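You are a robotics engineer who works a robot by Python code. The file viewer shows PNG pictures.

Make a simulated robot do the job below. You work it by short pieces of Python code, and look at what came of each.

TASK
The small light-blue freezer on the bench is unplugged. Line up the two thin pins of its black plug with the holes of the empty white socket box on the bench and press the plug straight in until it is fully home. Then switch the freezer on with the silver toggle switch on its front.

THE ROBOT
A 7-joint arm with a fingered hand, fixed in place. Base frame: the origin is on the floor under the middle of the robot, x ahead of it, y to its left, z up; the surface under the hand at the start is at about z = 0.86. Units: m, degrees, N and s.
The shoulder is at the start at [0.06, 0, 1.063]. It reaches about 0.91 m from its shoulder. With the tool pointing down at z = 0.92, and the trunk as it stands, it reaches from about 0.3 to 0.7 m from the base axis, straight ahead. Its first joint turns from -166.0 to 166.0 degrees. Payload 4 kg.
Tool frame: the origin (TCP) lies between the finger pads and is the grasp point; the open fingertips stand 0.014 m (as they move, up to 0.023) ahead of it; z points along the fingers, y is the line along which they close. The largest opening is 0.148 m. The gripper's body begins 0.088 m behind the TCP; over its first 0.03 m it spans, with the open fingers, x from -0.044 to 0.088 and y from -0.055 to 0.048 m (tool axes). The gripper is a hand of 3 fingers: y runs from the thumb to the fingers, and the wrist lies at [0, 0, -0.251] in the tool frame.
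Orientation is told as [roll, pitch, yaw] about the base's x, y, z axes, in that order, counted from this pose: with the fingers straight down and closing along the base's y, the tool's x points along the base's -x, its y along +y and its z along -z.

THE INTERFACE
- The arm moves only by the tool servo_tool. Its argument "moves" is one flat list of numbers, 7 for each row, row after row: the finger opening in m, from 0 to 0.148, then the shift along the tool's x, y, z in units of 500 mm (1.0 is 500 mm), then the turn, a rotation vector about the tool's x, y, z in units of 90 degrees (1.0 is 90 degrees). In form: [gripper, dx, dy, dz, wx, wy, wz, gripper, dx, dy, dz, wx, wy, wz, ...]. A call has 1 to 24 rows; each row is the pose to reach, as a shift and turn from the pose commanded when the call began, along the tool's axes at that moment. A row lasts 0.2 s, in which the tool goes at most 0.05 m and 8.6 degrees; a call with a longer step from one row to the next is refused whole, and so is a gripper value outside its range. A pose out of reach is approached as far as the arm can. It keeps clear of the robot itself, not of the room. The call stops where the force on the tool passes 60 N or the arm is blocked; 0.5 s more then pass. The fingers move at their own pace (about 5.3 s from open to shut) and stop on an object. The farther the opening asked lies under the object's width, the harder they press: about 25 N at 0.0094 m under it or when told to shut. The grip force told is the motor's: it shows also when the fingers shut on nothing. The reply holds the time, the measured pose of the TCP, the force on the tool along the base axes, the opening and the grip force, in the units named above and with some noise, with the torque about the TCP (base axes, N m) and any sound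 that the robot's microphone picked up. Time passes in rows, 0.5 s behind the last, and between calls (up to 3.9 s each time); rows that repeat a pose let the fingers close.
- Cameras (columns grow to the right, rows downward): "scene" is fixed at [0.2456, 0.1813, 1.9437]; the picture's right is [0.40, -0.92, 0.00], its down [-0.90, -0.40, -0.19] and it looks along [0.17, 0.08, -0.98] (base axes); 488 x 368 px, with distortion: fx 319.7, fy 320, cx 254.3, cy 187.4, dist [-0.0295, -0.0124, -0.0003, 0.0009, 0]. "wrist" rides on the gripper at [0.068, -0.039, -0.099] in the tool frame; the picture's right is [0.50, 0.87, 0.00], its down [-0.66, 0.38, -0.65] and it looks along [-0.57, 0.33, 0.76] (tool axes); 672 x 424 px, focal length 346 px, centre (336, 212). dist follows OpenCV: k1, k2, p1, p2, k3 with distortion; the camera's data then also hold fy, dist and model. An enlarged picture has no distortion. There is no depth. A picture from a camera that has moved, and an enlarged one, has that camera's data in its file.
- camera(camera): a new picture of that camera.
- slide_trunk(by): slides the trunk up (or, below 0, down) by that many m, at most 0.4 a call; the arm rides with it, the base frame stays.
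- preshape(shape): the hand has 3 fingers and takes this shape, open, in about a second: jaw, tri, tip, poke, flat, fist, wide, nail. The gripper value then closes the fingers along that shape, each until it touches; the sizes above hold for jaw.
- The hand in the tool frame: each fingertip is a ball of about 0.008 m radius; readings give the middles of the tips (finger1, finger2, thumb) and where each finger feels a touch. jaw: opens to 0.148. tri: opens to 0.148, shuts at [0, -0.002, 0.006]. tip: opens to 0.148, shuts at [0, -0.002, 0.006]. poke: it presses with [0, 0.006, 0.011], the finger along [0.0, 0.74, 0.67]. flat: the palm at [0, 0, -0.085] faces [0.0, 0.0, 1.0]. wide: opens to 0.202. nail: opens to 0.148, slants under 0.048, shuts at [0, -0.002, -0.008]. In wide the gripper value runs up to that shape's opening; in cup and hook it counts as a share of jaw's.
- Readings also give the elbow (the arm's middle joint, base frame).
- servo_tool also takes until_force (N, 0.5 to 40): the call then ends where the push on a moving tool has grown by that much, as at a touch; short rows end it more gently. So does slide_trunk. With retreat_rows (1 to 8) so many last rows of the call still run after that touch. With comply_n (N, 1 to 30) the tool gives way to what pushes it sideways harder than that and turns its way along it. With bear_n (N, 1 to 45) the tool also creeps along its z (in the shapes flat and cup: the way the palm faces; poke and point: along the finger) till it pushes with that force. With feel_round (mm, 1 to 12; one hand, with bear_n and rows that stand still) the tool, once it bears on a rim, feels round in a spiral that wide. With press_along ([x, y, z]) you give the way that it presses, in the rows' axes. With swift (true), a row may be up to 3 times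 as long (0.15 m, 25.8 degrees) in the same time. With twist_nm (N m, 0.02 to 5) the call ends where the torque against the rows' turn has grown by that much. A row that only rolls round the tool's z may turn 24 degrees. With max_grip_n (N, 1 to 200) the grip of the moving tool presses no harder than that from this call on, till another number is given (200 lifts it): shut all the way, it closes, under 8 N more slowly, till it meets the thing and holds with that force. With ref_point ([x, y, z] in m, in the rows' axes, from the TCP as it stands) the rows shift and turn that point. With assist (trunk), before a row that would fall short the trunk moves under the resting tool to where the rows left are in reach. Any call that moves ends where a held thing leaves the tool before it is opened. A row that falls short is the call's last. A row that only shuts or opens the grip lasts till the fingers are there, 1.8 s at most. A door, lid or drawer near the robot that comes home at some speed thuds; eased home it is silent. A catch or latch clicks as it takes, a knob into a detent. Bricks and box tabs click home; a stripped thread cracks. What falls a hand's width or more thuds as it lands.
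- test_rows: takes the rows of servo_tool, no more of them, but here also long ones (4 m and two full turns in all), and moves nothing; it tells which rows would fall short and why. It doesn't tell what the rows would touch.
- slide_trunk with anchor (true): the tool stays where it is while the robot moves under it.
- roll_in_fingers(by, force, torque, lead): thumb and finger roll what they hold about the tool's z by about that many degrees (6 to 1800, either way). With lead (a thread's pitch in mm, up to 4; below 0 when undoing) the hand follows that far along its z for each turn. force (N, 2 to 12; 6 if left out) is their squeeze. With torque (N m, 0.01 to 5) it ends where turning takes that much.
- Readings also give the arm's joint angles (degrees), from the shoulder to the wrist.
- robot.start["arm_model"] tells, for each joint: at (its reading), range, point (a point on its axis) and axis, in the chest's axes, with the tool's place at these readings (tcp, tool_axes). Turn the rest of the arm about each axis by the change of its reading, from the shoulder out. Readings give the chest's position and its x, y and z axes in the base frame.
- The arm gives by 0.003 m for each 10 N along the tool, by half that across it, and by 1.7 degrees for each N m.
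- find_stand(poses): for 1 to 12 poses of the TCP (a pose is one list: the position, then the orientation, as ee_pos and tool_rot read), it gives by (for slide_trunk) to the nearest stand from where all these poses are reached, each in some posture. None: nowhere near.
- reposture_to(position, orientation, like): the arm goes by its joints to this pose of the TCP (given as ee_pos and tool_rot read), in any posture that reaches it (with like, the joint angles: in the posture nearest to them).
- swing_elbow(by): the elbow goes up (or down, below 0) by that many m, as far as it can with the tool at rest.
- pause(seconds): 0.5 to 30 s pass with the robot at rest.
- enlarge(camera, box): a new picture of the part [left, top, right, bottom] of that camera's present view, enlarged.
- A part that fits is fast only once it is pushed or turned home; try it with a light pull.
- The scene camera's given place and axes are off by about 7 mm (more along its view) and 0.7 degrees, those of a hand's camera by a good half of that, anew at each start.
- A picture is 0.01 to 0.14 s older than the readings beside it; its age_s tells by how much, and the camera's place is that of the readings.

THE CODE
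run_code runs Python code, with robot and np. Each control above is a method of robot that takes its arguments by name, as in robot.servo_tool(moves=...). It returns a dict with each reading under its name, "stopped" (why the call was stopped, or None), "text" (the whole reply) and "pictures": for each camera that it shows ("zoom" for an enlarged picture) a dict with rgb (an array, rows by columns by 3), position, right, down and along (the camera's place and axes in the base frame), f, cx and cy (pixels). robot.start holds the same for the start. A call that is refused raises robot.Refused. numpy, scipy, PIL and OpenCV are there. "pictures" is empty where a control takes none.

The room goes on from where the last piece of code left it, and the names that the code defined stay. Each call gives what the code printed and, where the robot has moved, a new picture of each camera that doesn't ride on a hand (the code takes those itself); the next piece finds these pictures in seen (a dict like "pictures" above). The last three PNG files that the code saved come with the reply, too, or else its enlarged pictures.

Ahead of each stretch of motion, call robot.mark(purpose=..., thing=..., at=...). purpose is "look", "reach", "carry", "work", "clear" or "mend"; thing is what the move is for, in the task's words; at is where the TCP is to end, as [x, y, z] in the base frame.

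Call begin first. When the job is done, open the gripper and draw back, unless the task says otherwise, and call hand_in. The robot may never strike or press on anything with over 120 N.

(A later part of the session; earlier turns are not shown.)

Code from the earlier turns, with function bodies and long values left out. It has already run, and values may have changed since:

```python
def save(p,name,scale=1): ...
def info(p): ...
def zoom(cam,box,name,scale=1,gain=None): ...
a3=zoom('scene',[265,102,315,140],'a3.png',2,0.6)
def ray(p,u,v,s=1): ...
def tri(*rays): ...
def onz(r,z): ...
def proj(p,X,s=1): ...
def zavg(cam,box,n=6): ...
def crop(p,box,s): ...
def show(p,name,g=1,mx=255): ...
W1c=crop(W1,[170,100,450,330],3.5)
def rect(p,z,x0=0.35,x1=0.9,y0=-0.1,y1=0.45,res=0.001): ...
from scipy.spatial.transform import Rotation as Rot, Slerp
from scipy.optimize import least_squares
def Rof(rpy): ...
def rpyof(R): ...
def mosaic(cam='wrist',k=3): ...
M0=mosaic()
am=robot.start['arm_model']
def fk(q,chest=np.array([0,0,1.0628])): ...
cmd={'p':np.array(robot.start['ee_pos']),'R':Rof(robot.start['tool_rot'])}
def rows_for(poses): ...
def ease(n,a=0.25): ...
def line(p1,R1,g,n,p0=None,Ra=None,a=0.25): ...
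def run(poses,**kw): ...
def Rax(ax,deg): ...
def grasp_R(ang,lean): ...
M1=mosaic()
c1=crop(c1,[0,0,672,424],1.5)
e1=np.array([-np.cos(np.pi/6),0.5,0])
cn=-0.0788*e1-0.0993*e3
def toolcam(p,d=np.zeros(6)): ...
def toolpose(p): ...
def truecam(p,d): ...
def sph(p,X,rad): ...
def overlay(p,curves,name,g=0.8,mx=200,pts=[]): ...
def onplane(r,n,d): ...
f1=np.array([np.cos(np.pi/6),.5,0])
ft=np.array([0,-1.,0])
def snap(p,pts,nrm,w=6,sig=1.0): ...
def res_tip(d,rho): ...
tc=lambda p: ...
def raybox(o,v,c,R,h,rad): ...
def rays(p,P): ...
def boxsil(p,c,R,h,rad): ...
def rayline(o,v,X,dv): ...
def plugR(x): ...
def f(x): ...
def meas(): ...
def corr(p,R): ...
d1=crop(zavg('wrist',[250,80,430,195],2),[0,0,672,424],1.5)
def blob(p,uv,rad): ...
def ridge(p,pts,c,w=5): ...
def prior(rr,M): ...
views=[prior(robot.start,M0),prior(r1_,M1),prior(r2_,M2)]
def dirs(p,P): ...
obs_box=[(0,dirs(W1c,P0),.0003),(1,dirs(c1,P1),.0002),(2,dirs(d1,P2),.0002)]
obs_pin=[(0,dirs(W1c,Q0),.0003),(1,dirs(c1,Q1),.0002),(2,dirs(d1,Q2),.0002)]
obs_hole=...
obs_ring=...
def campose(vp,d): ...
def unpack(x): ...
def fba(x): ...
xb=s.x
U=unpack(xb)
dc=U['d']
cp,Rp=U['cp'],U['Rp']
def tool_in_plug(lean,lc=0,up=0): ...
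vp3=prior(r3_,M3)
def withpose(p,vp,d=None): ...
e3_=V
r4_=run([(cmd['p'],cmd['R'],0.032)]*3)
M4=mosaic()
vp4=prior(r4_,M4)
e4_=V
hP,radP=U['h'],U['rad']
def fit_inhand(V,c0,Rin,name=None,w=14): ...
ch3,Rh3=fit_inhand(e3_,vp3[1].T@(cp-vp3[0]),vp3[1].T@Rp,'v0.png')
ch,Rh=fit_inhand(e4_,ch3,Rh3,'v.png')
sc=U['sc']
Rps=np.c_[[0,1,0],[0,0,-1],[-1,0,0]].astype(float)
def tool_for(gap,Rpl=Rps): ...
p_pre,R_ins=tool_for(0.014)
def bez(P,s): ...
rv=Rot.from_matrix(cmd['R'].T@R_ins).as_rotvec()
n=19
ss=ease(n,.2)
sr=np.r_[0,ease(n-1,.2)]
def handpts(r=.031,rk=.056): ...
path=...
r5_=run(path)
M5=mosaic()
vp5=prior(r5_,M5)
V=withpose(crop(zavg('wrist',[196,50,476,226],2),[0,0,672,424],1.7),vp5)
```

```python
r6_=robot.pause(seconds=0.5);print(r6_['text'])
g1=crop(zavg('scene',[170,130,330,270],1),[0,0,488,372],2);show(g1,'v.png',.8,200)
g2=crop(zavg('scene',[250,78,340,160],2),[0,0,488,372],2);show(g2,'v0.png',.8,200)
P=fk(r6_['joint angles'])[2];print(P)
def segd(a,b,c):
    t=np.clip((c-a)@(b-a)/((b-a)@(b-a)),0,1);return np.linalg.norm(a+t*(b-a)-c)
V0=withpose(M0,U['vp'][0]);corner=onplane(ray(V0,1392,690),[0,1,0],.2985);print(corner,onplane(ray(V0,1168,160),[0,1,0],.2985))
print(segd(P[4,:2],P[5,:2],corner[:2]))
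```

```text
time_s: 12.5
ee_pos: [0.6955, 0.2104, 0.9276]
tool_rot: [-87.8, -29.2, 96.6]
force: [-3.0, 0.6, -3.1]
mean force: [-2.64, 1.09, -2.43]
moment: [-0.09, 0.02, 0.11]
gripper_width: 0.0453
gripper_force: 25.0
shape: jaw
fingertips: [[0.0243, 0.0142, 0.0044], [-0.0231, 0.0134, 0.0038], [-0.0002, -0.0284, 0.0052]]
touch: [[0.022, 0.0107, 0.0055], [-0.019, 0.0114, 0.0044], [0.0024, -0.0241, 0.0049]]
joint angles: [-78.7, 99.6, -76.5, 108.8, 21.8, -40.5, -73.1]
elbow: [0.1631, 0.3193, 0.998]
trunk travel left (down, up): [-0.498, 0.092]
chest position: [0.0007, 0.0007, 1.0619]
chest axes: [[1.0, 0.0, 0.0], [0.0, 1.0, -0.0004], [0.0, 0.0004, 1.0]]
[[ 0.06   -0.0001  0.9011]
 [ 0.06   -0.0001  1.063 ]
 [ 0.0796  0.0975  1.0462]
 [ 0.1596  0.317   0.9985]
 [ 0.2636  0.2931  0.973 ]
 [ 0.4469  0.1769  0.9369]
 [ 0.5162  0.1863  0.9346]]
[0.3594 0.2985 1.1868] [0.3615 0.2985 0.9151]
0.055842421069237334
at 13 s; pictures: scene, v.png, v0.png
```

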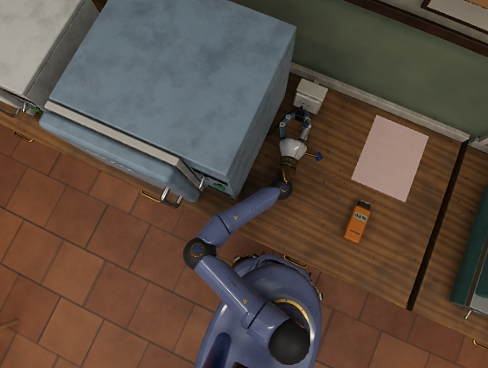

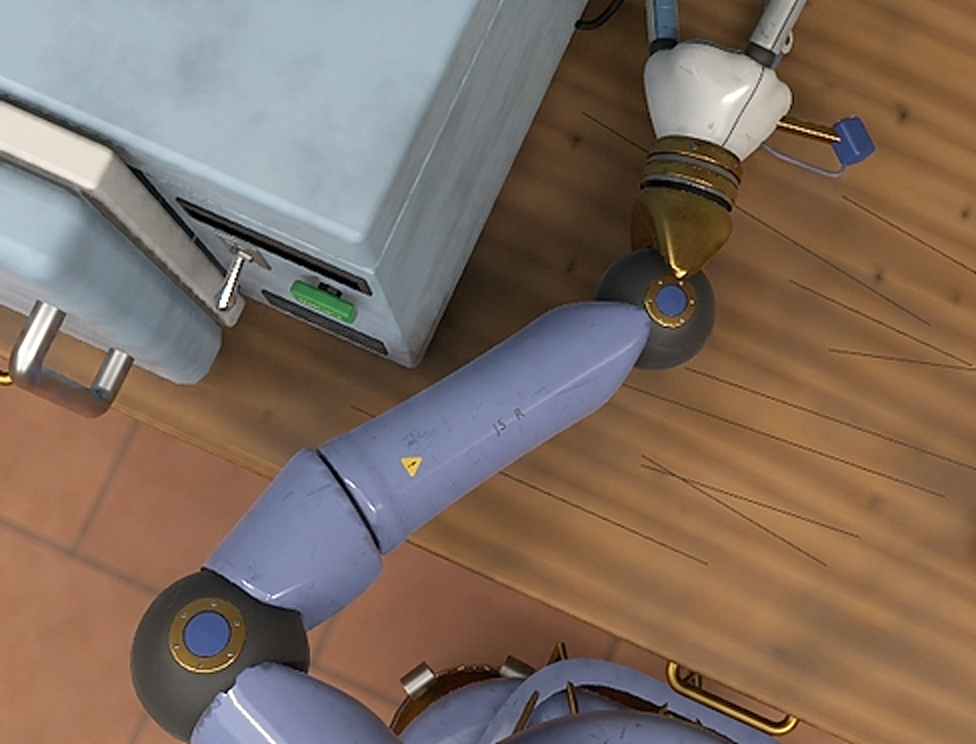

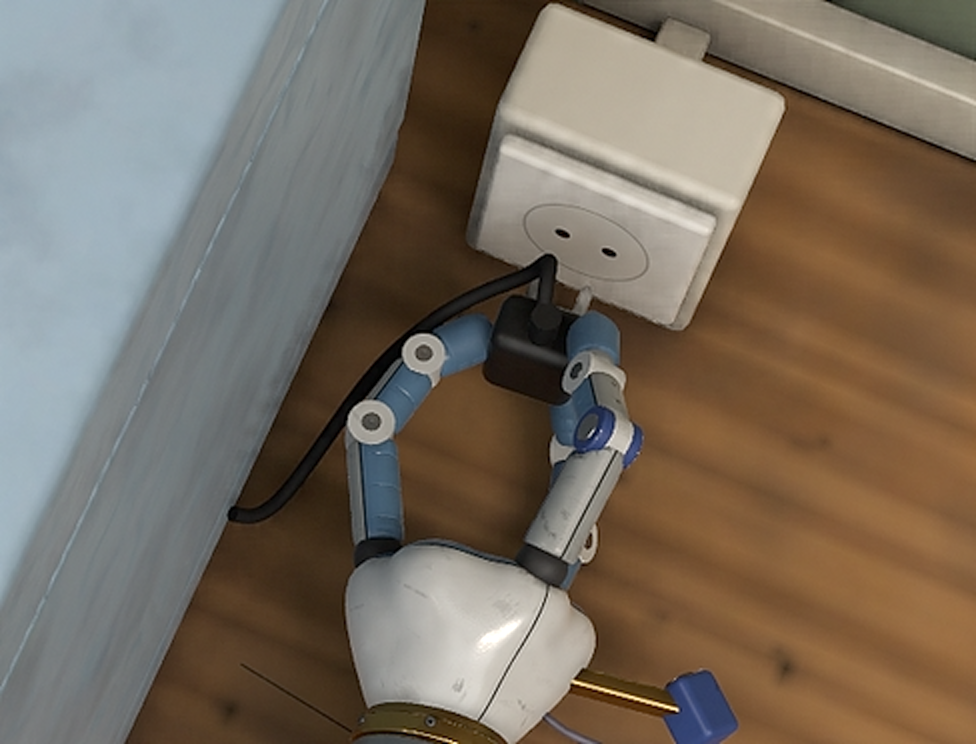

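```python
def ik(p,R,q0,ez=None,chest=np.array([0,0,1.0628])):
    def f(q):
        t,Rq,P=fk(q,chest)
        return np.r_[(t-p)*1000,Rot.from_matrix(Rq@R.T).as_rotvec(degrees=True)*5,[] if ez is None else [(P[3,2]-ez)*300],(q-q0)*.002]
    rg=np.array(am['range']);s=least_squares(f,np.clip(q0,rg[:,0]+.01,rg[:,1]-.01),bounds=(rg[:,0],rg[:,1]));return s.x,s.cost
q=np.array(r6_['joint angles']);p_in,_=tool_for(-0.019)
for ez in np.arange(1.0,1.34,.04):
    q,c_=ik(p_in,R_ins,q,ez);P=fk(q)[2];print(round(ez,2),q.round(0),round(c_,3),P[3],round(segd(P[4,:2],P[5,:2],corner[:2])-.036,3))
```

```text
1.0 [-73.  99. -77. 101.  23. -38. -76.] 0.0 [0.1904 0.306  1.    ] 0.007
1.04 [-71.  92. -71. 101.  25. -42. -87.] 0.001 [0.2027 0.3061 1.04  ] 0.003
1.08 [-68.  84. -63. 101.  26. -45. -98.] 0.001 [0.2181 0.2989 1.08  ] 0.002
1.12 [ -63.   77.  -55.  101.   27.  -50. -109.] 0.001 [0.2372 0.2828 1.12  ] 0.004
1.16 [ -56.   69.  -44.  101.   26.  -54. -122.] 0.001 [0.2616 0.254  1.16  ] 0.016
1.2 [ -43.   61.  -26.  101.   23.  -61. -138.] 0.002 [0.2972 0.199  1.2   ] 0.057
1.24 [ -23.   56.    0.  101.   17.  -66. -157.] 19.456 [0.3364 0.1163 1.2203] 0.123
1.28 [ -23.   55.    0.  102.   17.  -66. -157.] 155.328 [0.3345 0.1153 1.2242] 0.123
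1.32 [ -23.   55.    0.  103.   17.  -65. -157.] 421.191 [0.3326 0.1143 1.2281] 0.124
at 13 s; pictures: none, as the robot has not moved
```

```python
robot.mark(purpose='carry',thing='black plug',at=p_pre.round(3).tolist())
r7_=robot.swing_elbow(by=0.21);print(r7_['text'])
M7=mosaic();vp7=prior(r7_,M7);print(vp7[0],rpyof(vp7[1]))
e7_=withpose(crop(zavg('wrist',[186,55,486,245],2),[0,0,672,424],1.8),vp7)
show(e7_,'v.png',.8,220);show(crop(M7,[500,0,1600,760],1),'v0.png',.8,200)
```

```text
time_s: 14.3
ee_pos: [0.6951, 0.2101, 0.9271]
tool_rot: [-87.9, -29.2, 96.5]
force: [-2.7, 1.0, -2.4]
moment: [-0.13, 0.03, 0.03]
gripper_width: 0.0453
gripper_force: 24.8
shape: jaw
fingertips: [[0.0243, 0.0142, 0.0044], [-0.0231, 0.0134, 0.0038], [-0.0002, -0.0284, 0.0052]]
touch: [[0.0222, 0.0094, 0.0044], [-0.0197, 0.0107, 0.0039], [0.0017, -0.0236, 0.0051]]
joint angles: [-50.9, 60.3, -32.0, 108.7, 25.1, -62.7, -132.3]
elbow: [0.269, 0.2277, 1.2063]
trunk travel left (down, up): [-0.498, 0.092]
chest position: [0.0001, 0.0003, 1.0637]
chest axes: [[1.0, 0.0001, 0.0], [-0.0001, 1.0, -0.0004], [0.0, 0.0004, 1.0]]
pose sd [0. 0. 0.] [0. 0. 0.]
[0.6948 0.2102 0.9269] [-87.9341 -29.1545  96.4939]
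at 14 s; pictures: scene, v.png, v0.png
```

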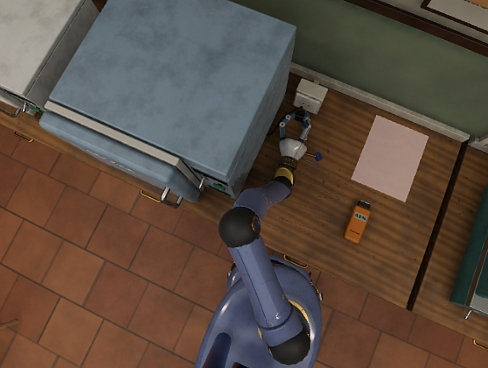

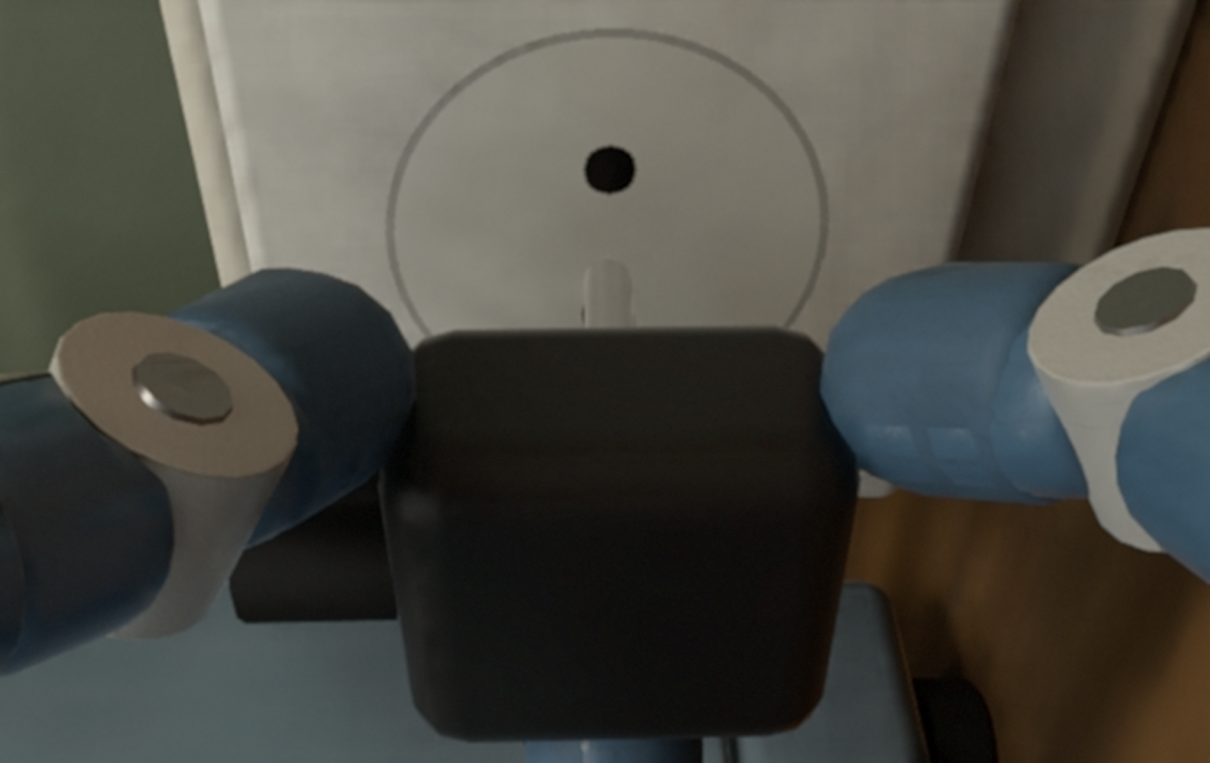

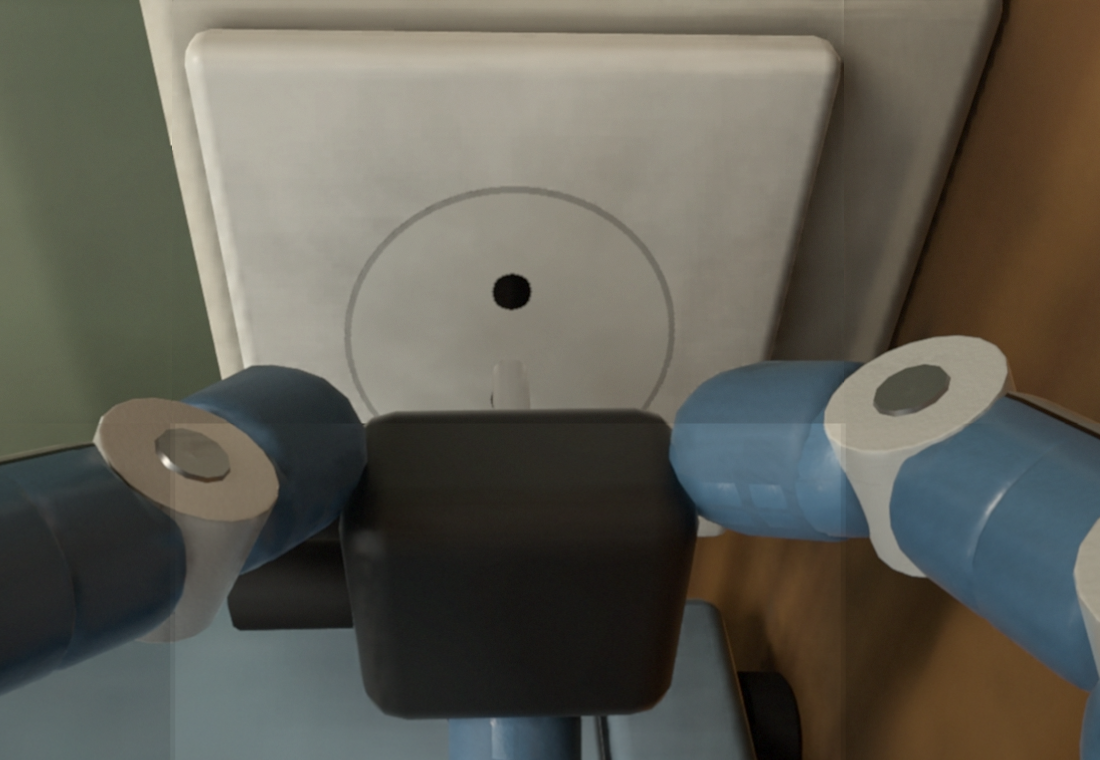

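```python
views=views[:3]+[vp3,vp7]
P3=np.array([(420,185),(490,184),(640,180),(720,179),(765,190),(795,225),(812,370),(803,420),(790,500),(770,558),(715,578),(600,583),(440,588),(390,572),(367,530),(347,235),(370,197)]);P3=snap(e3_,P3,P3-[575,380],5,1.5)[0]
Q3=snap(e3_,[(538,130),(540,165),(587,130),(590,165)],[(-1,0),(-1,0),(1,0),(1,0)],4,1.5)[0]
P7=np.array([(460,331),(520,330),(680,327),(770,327),(803,335),(428,339),(854,510),(848,550),(837,620),(828,675),(808,718),(760,735),(620,739),(480,740),(438,732),(412,695),(404,645)]);P7=snap(e7_,P7,P7-[620,530],5,1.5)[0]
Q7=snap(e7_,[(584,282),(584,295),(631,285),(633,315)],[(-1,0),(-1,0),(1,0),(1,0)],4,1.5)[0]
obs_box=obs_box[:3]+[(3,dirs(e3_,P3),.0002)];obs_pin=obs_pin[:3]+[(3,dirs(e3_,Q3),.0002)]
tipo=[(0,W1c,(525,112)),(1,c1,(545,28)),(2,d1,(503,39)),(3,e3_,(561,101)),(4,e7_,(608,260))]
obs_tip=[(i,dirs(p,snap(p,[uv],[(0,-1)],4,1.5)[0])) for i,p,uv in tipo]
H7=blob(e7_,(610,169),36);obs_hole=obs_hole[:5]+[(4,-1,dirs(e7_,H7))]
G7=ridge(e7_,[(420,322),(396,270),(391,205),(408,145),(450,90),(520,48),(610,33),(700,50),(765,90),(808,148),(825,215),(818,272),(796,316)],np.array([608,220]),8)
obs_ring=obs_ring[:3]+[(4,dirs(e7_,G7))]
# plate edges: near edge is vertical, side edges are level
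Ev=snap(M7,np.array([(250,30),(400,31),(600,34),(780,36)])+[500,0],[(0,1)]*4,4)[0]
chp=vp3[1].T@(cp-vp3[0]);Rhp=vp3[1].T@Rp
def fba2(x):
    U=unpack(x);L=x[-7];c=chp+x[-6:-3];R=Rot.from_rotvec(x[-3:]).as_matrix()@Rhp;out=[fba(x)]
    o,C=campose((np.zeros(3),np.eye(3)),U['d']);rr=lambda D:(np.tile(o,(len(D),1)),D@C.T)
    out+=[raybox(*rr(dirs(e7_,P7)),c,R,U['h'],U['rad'])/.0002,(rayline(*rr(dirs(e7_,Q7)),c+R@[-U['sp'],0,0],R[:,2])-U['pr'])/.0002]
    for i,D in obs_tip:
        if i==4: oo,CC,X=o,C,c+R@[-U['sp'],0,-L+U['pr']]
        else: oo,CC=campose(U['vp'][i],U['d']);X=U['cp']+U['Rp']@[-U['sp'],0,-L+U['pr']]
        out.append([(np.linalg.norm(np.cross(X-oo,CC@D[0]))-U['pr'])/(.0004 if i==0 else .00012)])
    out+=[x[-6:-3]/.001,x[-3:]/np.radians(1.5)]
    return np.concatenate(out)
s=least_squares(fba2,np.r_[xb[:42],np.zeros(12),.031,np.zeros(6)],x_scale=1e-3);xb2=s.x
print(np.round(xb2*1000,2));print(np.round(1000*np.sqrt(np.diag(np.linalg.inv(s.jac.T@s.jac))),2));print('rms',np.sqrt(np.mean(s.fun**2)),np.abs(s.fun).max())
U=unpack(xb2);dc=U['d'];Lp=xb2[-7];ch=chp+xb2[-6:-3];Rh=Rot.from_rotvec(xb2[-3:]).as_matrix()@Rhp;hP,radP=U['h'],U['rad']
t7,R7=U['vp'][4];cw=t7+R7@ch;Rw=R7@Rh;sc=U['sc']
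print('socket',sc,'plug rot err',Rot.from_matrix(Rw@(U['Rs']@Rps).T).as_rotvec(degrees=True))
for sg in(-1,1):print('tip-hole',cw+Rw@[sg*U['sp'],0,-Lp]-(sc+U['Rs'][:,1]*sg*U['sp']))
V=withpose(e7_,U['vp'][4]);th=np.linspace(0,2*np.pi,80)
circ=lambda c,r:c+r*(np.outer(np.cos(th),U['Rs'][:,1])+np.outer(np.sin(th),[0,0,1]))
def drawall(V,cw,Rw,name,pts=[]):
    cs=[boxsil(V,cw,Rw,hP,radP),proj(V,circ(sc,U['ring']))]
    for sg in(-1,1):cs+=[sph(V,cw+Rw@[sg*U['sp'],0,-Lp+U['pr']],U['pr']),proj(V,circ(sc+U['Rs'][:,1]*sg*U['sp'],.0028))]
    overlay(V,cs,name,.7,200,pts)
drawall(V,cw,Rw,'v.png',np.r_[P7,Q7,G7])
g3=crop(zavg('scene',[262,78,343,139],3),[120,50,390,320],3.5)
hl=[blob(g3,uv,24) for uv in proj(g3,[[.7718,.2265,.9085],[.7713,.2069,.9093]])]
def shifted(g,hl):
    q=dict(g);d=np.mean(hl,0)-proj(g,sc);q['cx']+=d[0];q['cy']+=d[1];return q,d
g3s,dsh=shifted(g3,hl);print(hl,dsh);drawall(g3s,cw,Rw,'v0.png')
```

```text
[ -5.61   1.11   5.29  -6.36   2.02  -1.28   8.73 676.93 250.63 890.37
  48.39  -0.25   6.3   17.78  19.84  11.76   6.02   2.36 749.31 215.12
 925.53   0.04   9.46  24.68  -0.03   0.1    0.1    0.26  -0.1    0.13
  -0.4   -0.1   -0.37   0.07   0.47  -0.08   0.89  -0.04   0.24  -0.18
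  -0.31  -0.12  -0.15  -0.31   0.17  -0.01  -0.05   0.15  -0.31   0.35
  -0.14  -0.04   0.07   0.18  31.01   1.03   0.1   -1.24 -33.53 -23.09
  -0.41]
[0.27 0.28 0.4  2.02 1.36 1.55 0.15 0.31 0.38 0.4  0.27 0.45 0.23 0.13
 0.07 0.16 0.2  0.05 0.48 0.39 0.38 0.32 0.06 0.1  0.38 0.38 0.39 0.98
 0.95 0.95 0.25 0.24 0.28 0.95 0.98 0.94 0.23 0.23 0.24 0.98 0.99 0.96
 0.25 0.27 0.28 1.04 1.03 1.04 0.34 0.29 0.34 1.04 1.04 1.04 0.33 0.27
 0.23 0.42 7.62 9.96 8.14]
rms 0.5295530385079089 2.4263826220147644
socket [0.7493 0.2151 0.9255] plug rot err [-1.0302  0.6546  2.9135]
tip-hole [-0.0161  0.0021  0.0007]
tip-hole [-0.017   0.002   0.0004]
[array([449.25  , 374.5145]), array([557.6297, 418.9733])] [ 24.1424 -72.5939]
at 14 s; pictures: v.png, v0.png
```

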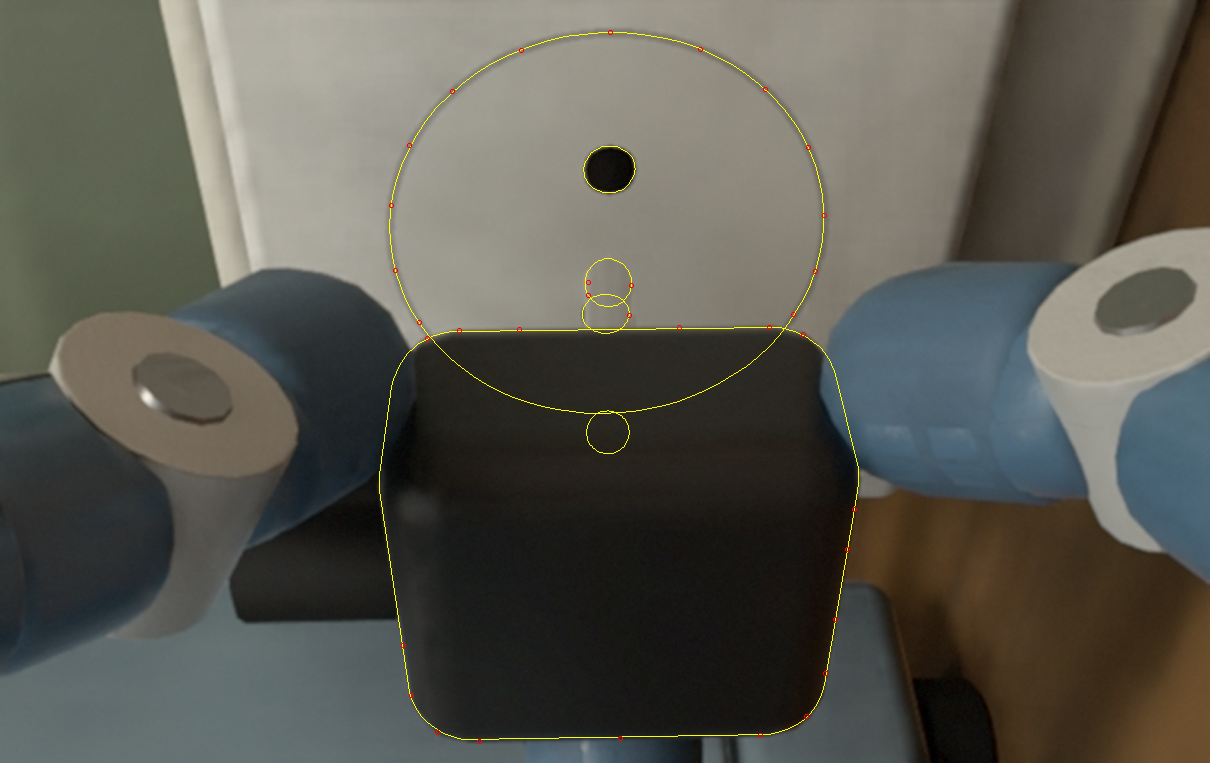

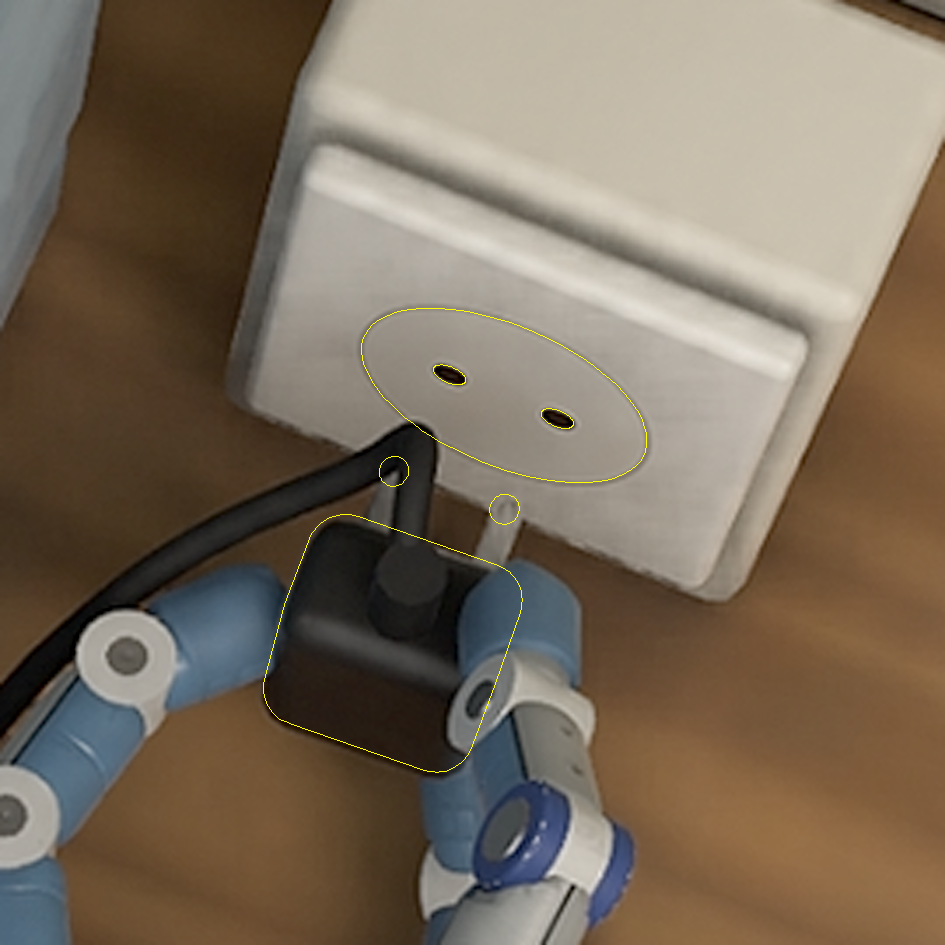

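```python
PS=snap(g3,[(290,727),(320,738),(350,749),(380,759),(415,772),(264,690),(270,660),(345,519),(360,524),(445,555),(465,562),(308,545),(297,572)],[(-.35,1)]*5+[(-1,-.25)]*2+[(.35,-1)]*4+[(-1,-.35)]*2,7,2)[0]
QS=snap(g3,[(490,526),(484,541),(479,555),(517,537),(511,552),(507,563)],[(-1,-.35)]*3+[(1,.35)]*3,6,2)[0]
QS2=snap(g3,[(376,497),(371,511)],[(-1,-.35)]*2,6,2)[0]
GS=ridge(g3,proj(g3s,circ(sc,U['ring']))[[0,5,10,15,20,25,30,35,40,45,50,55,76]],np.mean(hl,0),6)
ES=snap(g3,[(262,414),(300,429),(335,443),(560,535),(620,559),(680,583)],[(-.4,1)]*6,8,2)[0]
def scenecam(y):
    q=dict(g3);R=Rot.from_rotvec(y[3:6]).as_matrix();q['position']=g3['position']+y[:3]
    for k in('right','down','along'):q[k]=R@g3[k]
    return q
def fba3(z):
    x,y=z[:-7],z[-7:];U=unpack(x);c=chp+x[-6:-3];R=Rot.from_rotvec(x[-3:]).as_matrix()@Rhp;t7,R7=U['vp'][4];cw=t7+R7@c;Rw=R7@R;q=scenecam(y)
    out=[fba2(x),(raybox(*rays(q,PS),cw,Rw,U['h'],U['rad'])-y[6])/.0002]
    for Q,sg in((QS,-1),(QS2,1)):out.append((rayline(*rays(q,Q),cw+Rw@[sg*U['sp'],0,0],Rw[:,2])-U['pr'])/.0002)
    for uv,sg in zip(hl,(1,-1)):out.append((proj(q,U['sc']+U['Rs'][:,1]*sg*U['sp'])-uv)/.6)
    o,v=rays(q,GS);n=U['Rs'][:,0];t=((U['sc']-o)@n)/(v@n);out.append((np.linalg.norm(o+v*t[:,None]-U['sc'],axis=1)-U['ring'])/.0004)
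    o,v=rays(q,ES);t=((U['sc']-o)@n)/(v@n);zz=(o+v*t[:,None])[:,2];out.append((zz-zz.mean())/.0008)
    return np.concatenate(out+[y[:3]/.007,y[3:6]/np.radians(.6),[y[6]/.0002]])
s=least_squares(fba3,np.r_[xb2,np.zeros(7)],x_scale=1e-3,loss='soft_l1');xb3=s.x[:-7];ysc=s.x[-7:]
print(np.round(s.x*1000,2));print(np.round(s.fun[-52:],1))
U=unpack(xb3);dc=U['d'];Lp=xb3[-7];ch=chp+xb3[-6:-3];Rh=Rot.from_rotvec(xb3[-3:]).as_matrix()@Rhp;hP,radP=U['h'],U['rad']
t7,R7=U['vp'][4];cw=t7+R7@ch;Rw=R7@Rh;sc=U['sc']
print('socket',sc,'plug rot err',Rot.from_matrix(Rw@(U['Rs']@Rps).T).as_rotvec(degrees=True))
for sg in(-1,1):print('tip-hole',cw+Rw@[sg*U['sp'],0,-Lp]-(sc+U['Rs'][:,1]*sg*U['sp']))
drawall(scenecam(ysc),cw,Rw,'v0.png',np.r_[PS,QS,QS2,GS,ES])
```

```text
[ -5.54   1.11   5.26  -6.43   1.58  -1.43   8.72 677.12 250.69 890.49
  48.37  -0.08   6.26  17.89  19.83  11.66   6.06   2.4  749.73 215.25
 925.44  -0.04   9.46  24.75   0.02   0.09   0.06   0.12  -0.06   0.22
  -0.29  -0.1   -0.28   0.01   0.24   0.01   1.11   0.01   0.25  -0.06
  -0.11  -0.21   0.09  -0.21   0.13   0.03  -0.04   0.06  -0.31   0.2
  -0.19  -0.07   0.04   0.13  30.8    1.21   0.02  -1.62 -29.88 -16.49
  -1.99  -1.95  -0.56   0.04  -0.59   8.67   0.54  -0.1 ]
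[-0.1 -0.1 -0.2 -0.1  0.  -0.1  1.  -2.  -0.1 -0.5  3.7 -1.4  0.1  0.7
  0.5  0.7  0.8  0.6  0.4 -0.2 -3.4 -2.3  0.5  0.  -0.  -0.8  0.1  0.3
  0.4  0.5 -0.2  0.3 -0.1  0.1  0.2  0.2 -0.1 -0.6 -0.  -0.3 -0.8  1.3
  0.2  0.6 -1.1 -0.3 -0.1  0.  -0.1  0.8  0.1 -0.5]
socket [0.7497 0.2153 0.9254] plug rot err [-1.1365  0.646   2.562 ]
tip-hole [-0.0171  0.0013  0.0008]
tip-hole [-0.0179  0.0013  0.0004]
at 14 s; pictures: v0.png
```

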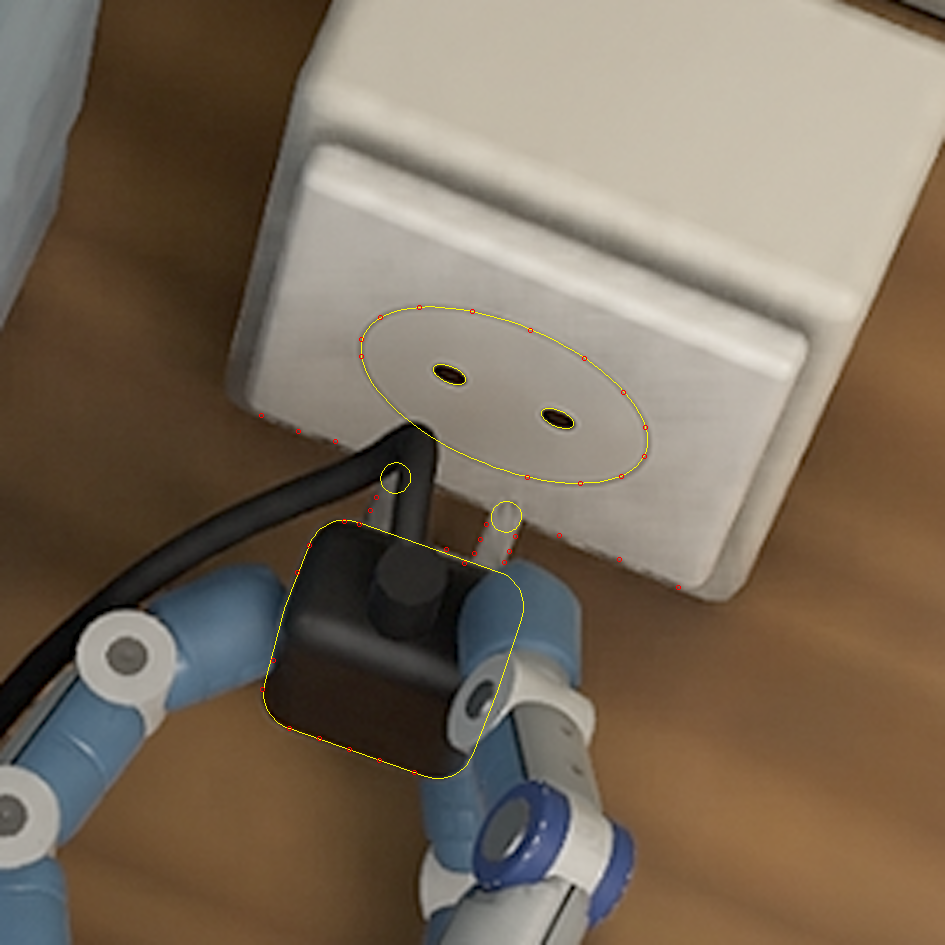

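```python
def tool_for(gap):
    Rpl=U['Rs']@Rps;c=sc+Rpl[:,2]*(gap+Lp);R=Rpl@Rh.T;return c-R@ch,R
pt,Rt_=tool_for(0.003)
print(pt,rpyof(Rt_),min((pt+Rt_@h)[2]-r for h,r in handpts()))
robot.mark(purpose='carry',thing='black plug',at=pt.round(3).tolist())
r8_=run(line(pt+cmd['p']-t7,cmd['R']@R7.T@Rt_,0.032,5))
M8=mosaic();vp8=prior(r8_,M8);print(vp8[0],rpyof(vp8[1]))
e8_=withpose(crop(zavg('wrist',[186,65,486,255],2),[0,0,672,424],1.8),vp8)
drawall(e8_,vp8[0]+vp8[1]@ch,vp8[1]@Rh,'v.png')
def scenepic():
    g=crop(zavg('scene',[262,78,343,139],3),[120,50,390,320],3.5);q=scenecam(ysc);q['rgb']=g['rgb'];return q
g8=scenepic();drawall(g8,vp8[0]+vp8[1]@ch,vp8[1]@Rh,'v0.png')
show(crop(zavg('wrist',[280,85,392,156],2),[0,0,672,424],1.5),'v1.png',.8,220)
```

```text
[0.7088 0.2108 0.9255] [-88.7952 -30.2212  94.3659] 0.8657352659539833
time_s: 15.6
ee_pos: [0.7093, 0.2132, 0.924]
tool_rot: [-88.8, -30.1, 94.6]
force: [-3.7, 1.4, -3.6]
moment: [-0.12, 0.06, 0.17]
gripper_width: 0.0441
gripper_force: 25.0
shape: jaw
fingertips: [[0.0261, 0.0153, 0.0049], [-0.0209, 0.015, 0.0041], [-0.0005, -0.0278, 0.0051]]
touch: [[0.0225, 0.011, 0.0055], [-0.017, 0.0131, 0.0044], [0.0028, -0.0243, 0.0053]]
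joint angles: [-50.5, 62.2, -31.6, 104.5, 29.1, -60.6, -133.8]
elbow: [0.2748, 0.2303, 1.1935]
joints allow a turn about the tool's z of: [360.0, -130.0]
trunk travel left (down, up): [-0.498, 0.092]
chest position: [0.0, 0.0002, 1.0636]
chest axes: [[1.0, 0.0001, 0.0], [-0.0001, 1.0, -0.0003], [0.0, 0.0003, 1.0]]
stopped: None  cmd [0.7117 0.2109 0.9252] [-88.8811 -30.5175  94.4108]
pose sd [0. 0. 0.] [0. 0. 0.]
[0.7091 0.2126 0.9247] [-88.784  -30.1129  94.64  ]
at 16 s; pictures: scene, v.png, v0.png, v1.png
```

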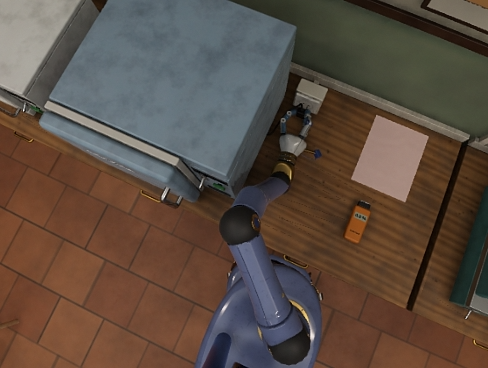

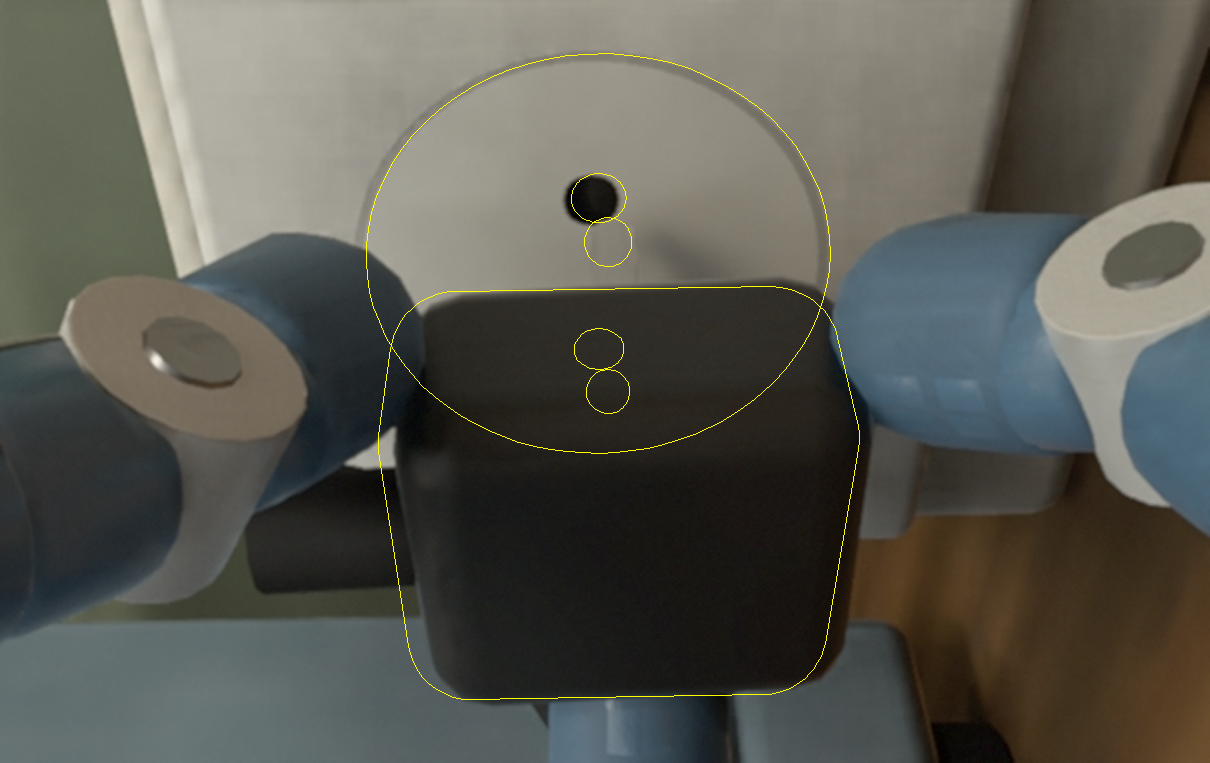

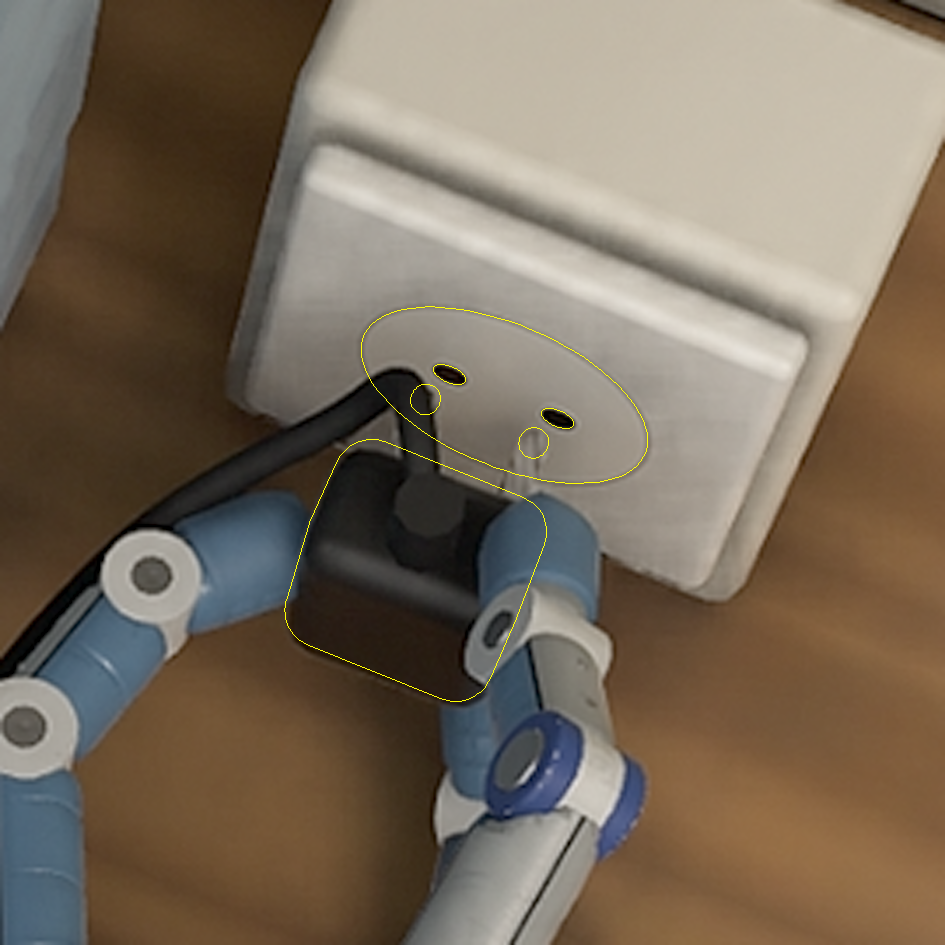

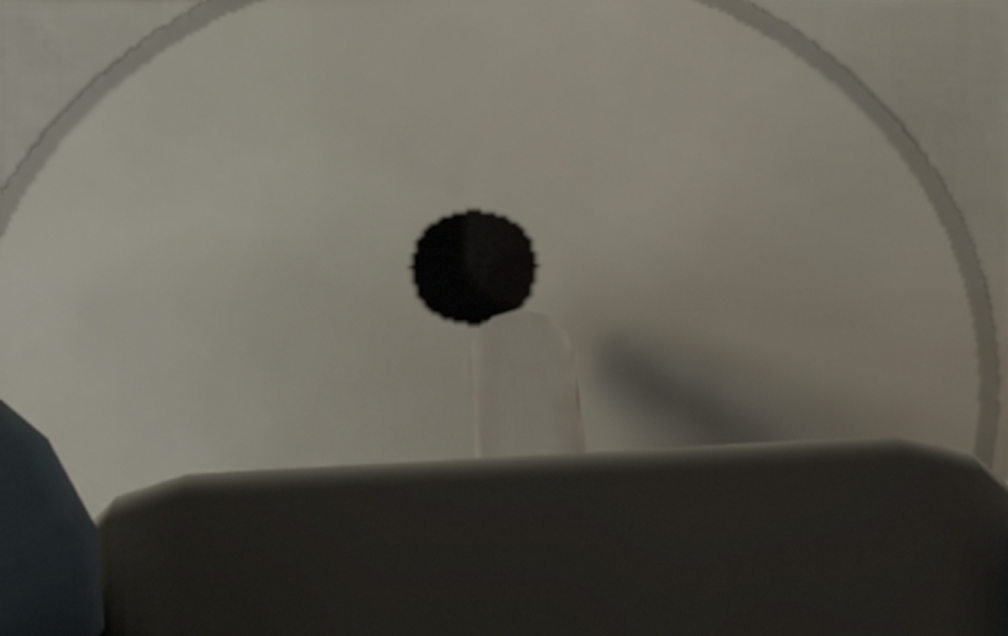

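```python
show(crop(M8,[0,0,2016,1272],.6),'v.png',.7,200)
g9=crop(zavg('scene',[255,88,336,149],3),[0,0,488,372],2.4);show(g9,'v0.png',.6,200)
g10=crop(zavg('scene',[200,100,360,260],1),[0,0,488,372],2);show(g10,'v1.png',.7,200)
P=fk(r8_['joint angles'])[2];print(segd(P[4,:2],P[5,:2],corner[:2])-.036)
```

```text
0.030936156309710992
at 16 s; pictures: v.png, v0.png, v1.png
```

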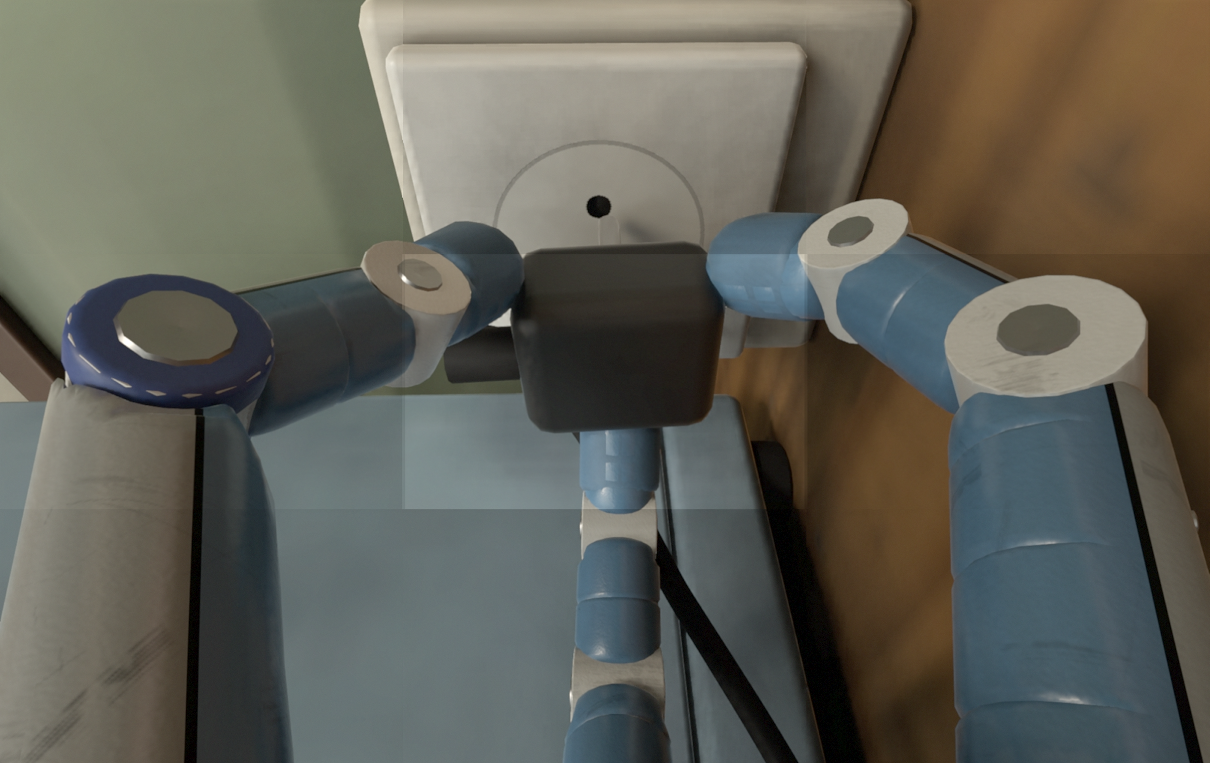

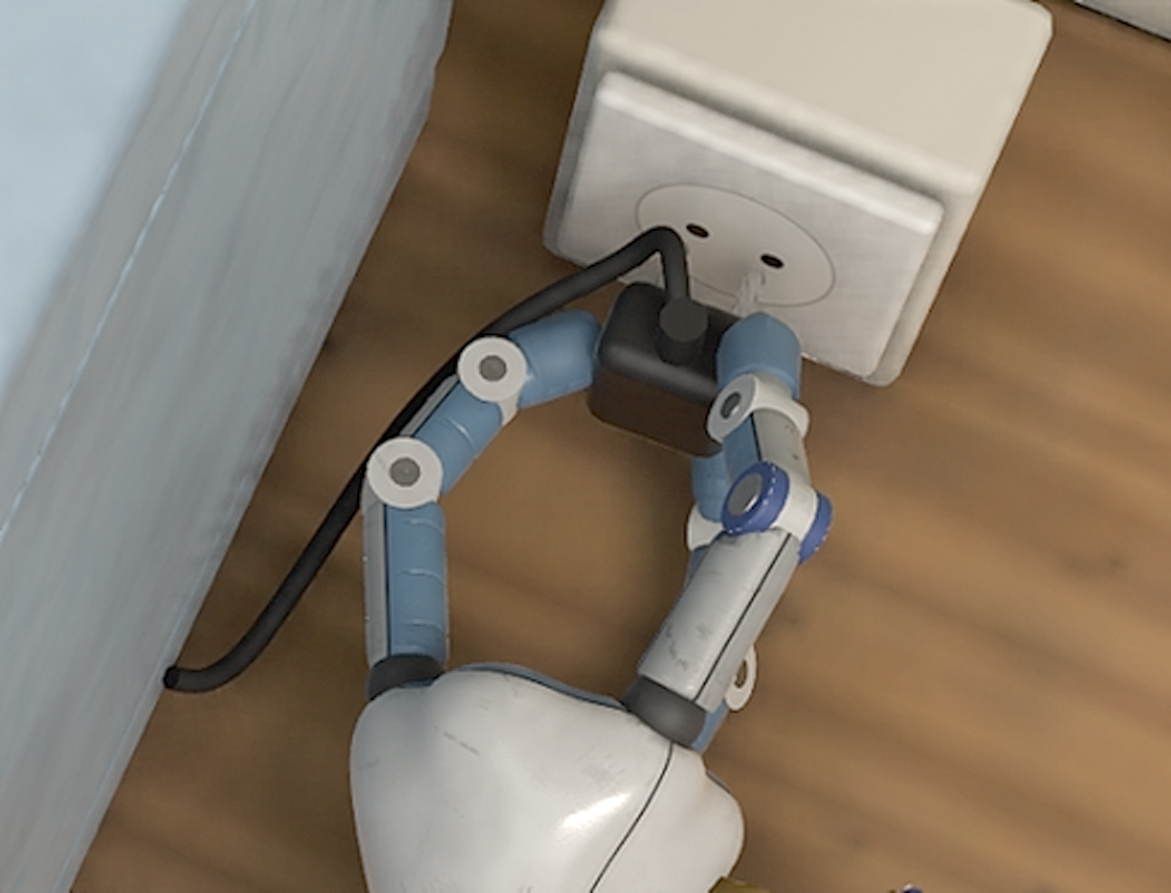

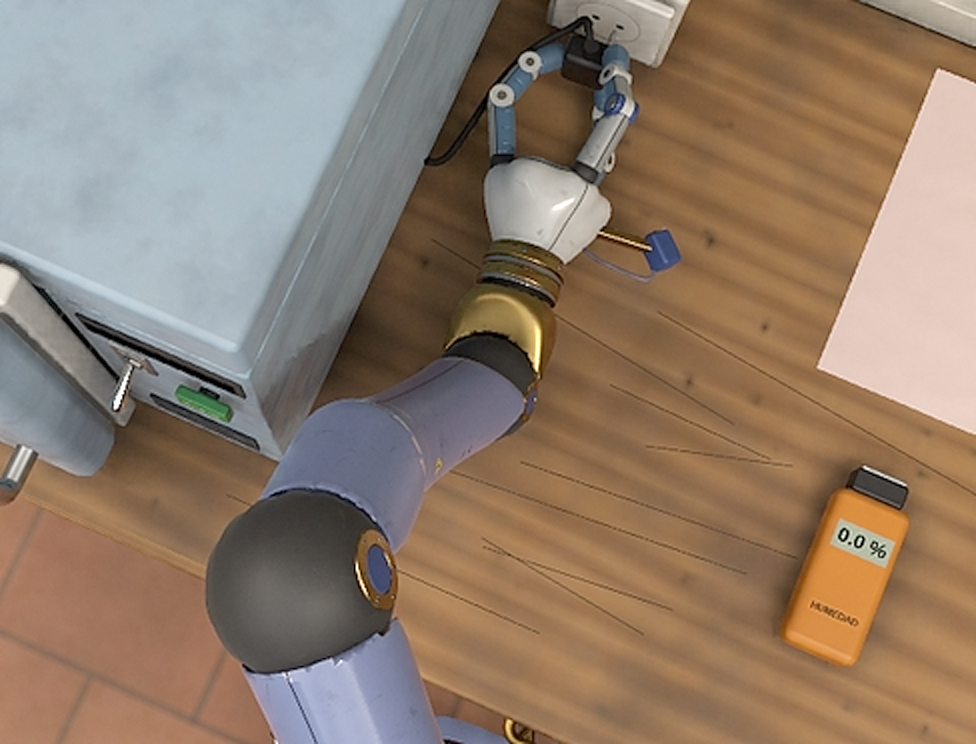

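```python
def scal(g):
    q=dict(g);R=Rot.from_rotvec(ysc[3:6]).as_matrix();q['position']=np.array(g['position'])+ysc[:3]
    for k in('right','down','along'):q[k]=R@np.array(g[k])
    return q
from scipy.interpolate import splprep,splev
def curve3(Vw,wp,Vs,sp_,sw=1):
    tck,_=splprep(np.array(sp_,float).T,s=0);S=np.array(splev(np.linspace(0,1,500),tck)).T
    for uv in wp:
        rs=[tri(ray(Vw,*uv,sw),ray(Vs,*x)) for x in S];e=np.array([r[1][0] for r in rs])
        idx=[i for i in range(len(e)) if e[i]<=e[max(i-1,0)] and e[i]<=e[min(i+1,len(e)-1)] and e[i]<.002]
        print(uv,[(rs[i][0].round(4).tolist(),S[i].round().tolist(),round(e[i],4)) for i in idx])
curve3(withpose(M8,vp8),[(585,436),(668,565),(720,660),(778,760)],scal(g9),[(172,678),(215,675),(260,633),(310,560),(350,500),(400,428),(450,372),(520,317),(590,280),(640,250),(663,236)],.6)
t8,R8=vp8;print('finger2',t8+R8@r8_['fingertips'][1],t8+R8@(.043*e1+[0,0,-.01]),t8+R8@(.055*e1+[0,0,-.044]))
print('start')
curve3(withpose(c1,U['vp'][1]),[(1000,198),(900,242),(780,302),(230,242),(120,216),(10,222)],scal(a3),np.array([(36,633),(75,645),(125,625),(180,565),(240,495),(295,440),(430,400),(570,400),(640,395),(695,365),(720,325)])/2)
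curve3(withpose(M1,U['vp'][1]),[(840,138),(820,122),(790,119),(750,130),(457,166)],scal(a3),np.array([(36,633),(75,645),(125,625),(180,565),(240,495),(295,440),(430,400),(570,400),(640,395),(695,365),(720,325)])/2,.6)
```

```text
(585, 436) [([0.7175, 0.2494, 0.9303], [550.0, 300.0], np.float64(0.0))]
(668, 565) [([0.6928, 0.2682, 0.911], [429.0, 394.0], np.float64(0.0))]
(720, 660) [([0.6729, 0.2745, 0.9007], [368.0, 473.0], np.float64(0.0))]
(778, 760) [([0.6541, 0.279, 0.8909], [317.0, 549.0], np.float64(0.0))]
finger2 [0.7108 0.2384 0.9221] [0.6952 0.2545 0.9249] [0.6603 0.2633 0.9256]
start
(1000, 198) [([0.6469, 0.2804, 0.8685], [101.0, 269.0], np.float64(0.0))]
(900, 242) [([0.6559, 0.2778, 0.8679], [117.0, 251.0], np.float64(0.0))]
(780, 302) [([0.6667, 0.2742, 0.8691], [138.0, 228.0], np.float64(0.0001))]
(230, 242) [([0.6929, 0.2327, 0.8776], [274.0, 200.0], np.float64(0.0))]
(120, 216) [([0.6944, 0.2228, 0.8838], [303.0, 200.0], np.float64(0.0))]
(10, 222) [([0.697, 0.2147, 0.8912], [329.0, 194.0], np.float64(0.0001))]
(840, 138) [([0.61, 0.2966, 0.8904], [22.0, 319.0], np.float64(0.0)), ([0.6085, 0.2863, 0.9051], [49.0, 320.0], np.float64(0.0))]
(820, 122) [([0.6134, 0.2925, 0.8815], [36.0, 323.0], np.float64(0.0005))]
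(790, 119) [([0.6245, 0.303, 0.8497], [18.0, 316.0], np.float64(0.0)), ([0.6209, 0.2881, 0.8744], [54.0, 318.0], np.float64(0.0))]
(750, 130) [([0.6341, 0.2831, 0.8713], [81.0, 294.0], np.float64(0.0))]
(457, 166) [([0.7094, 0.2091, 0.8941], [358.0, 167.0], np.float64(0.0))]
at 16 s; pictures: none, as the robot has not moved
```

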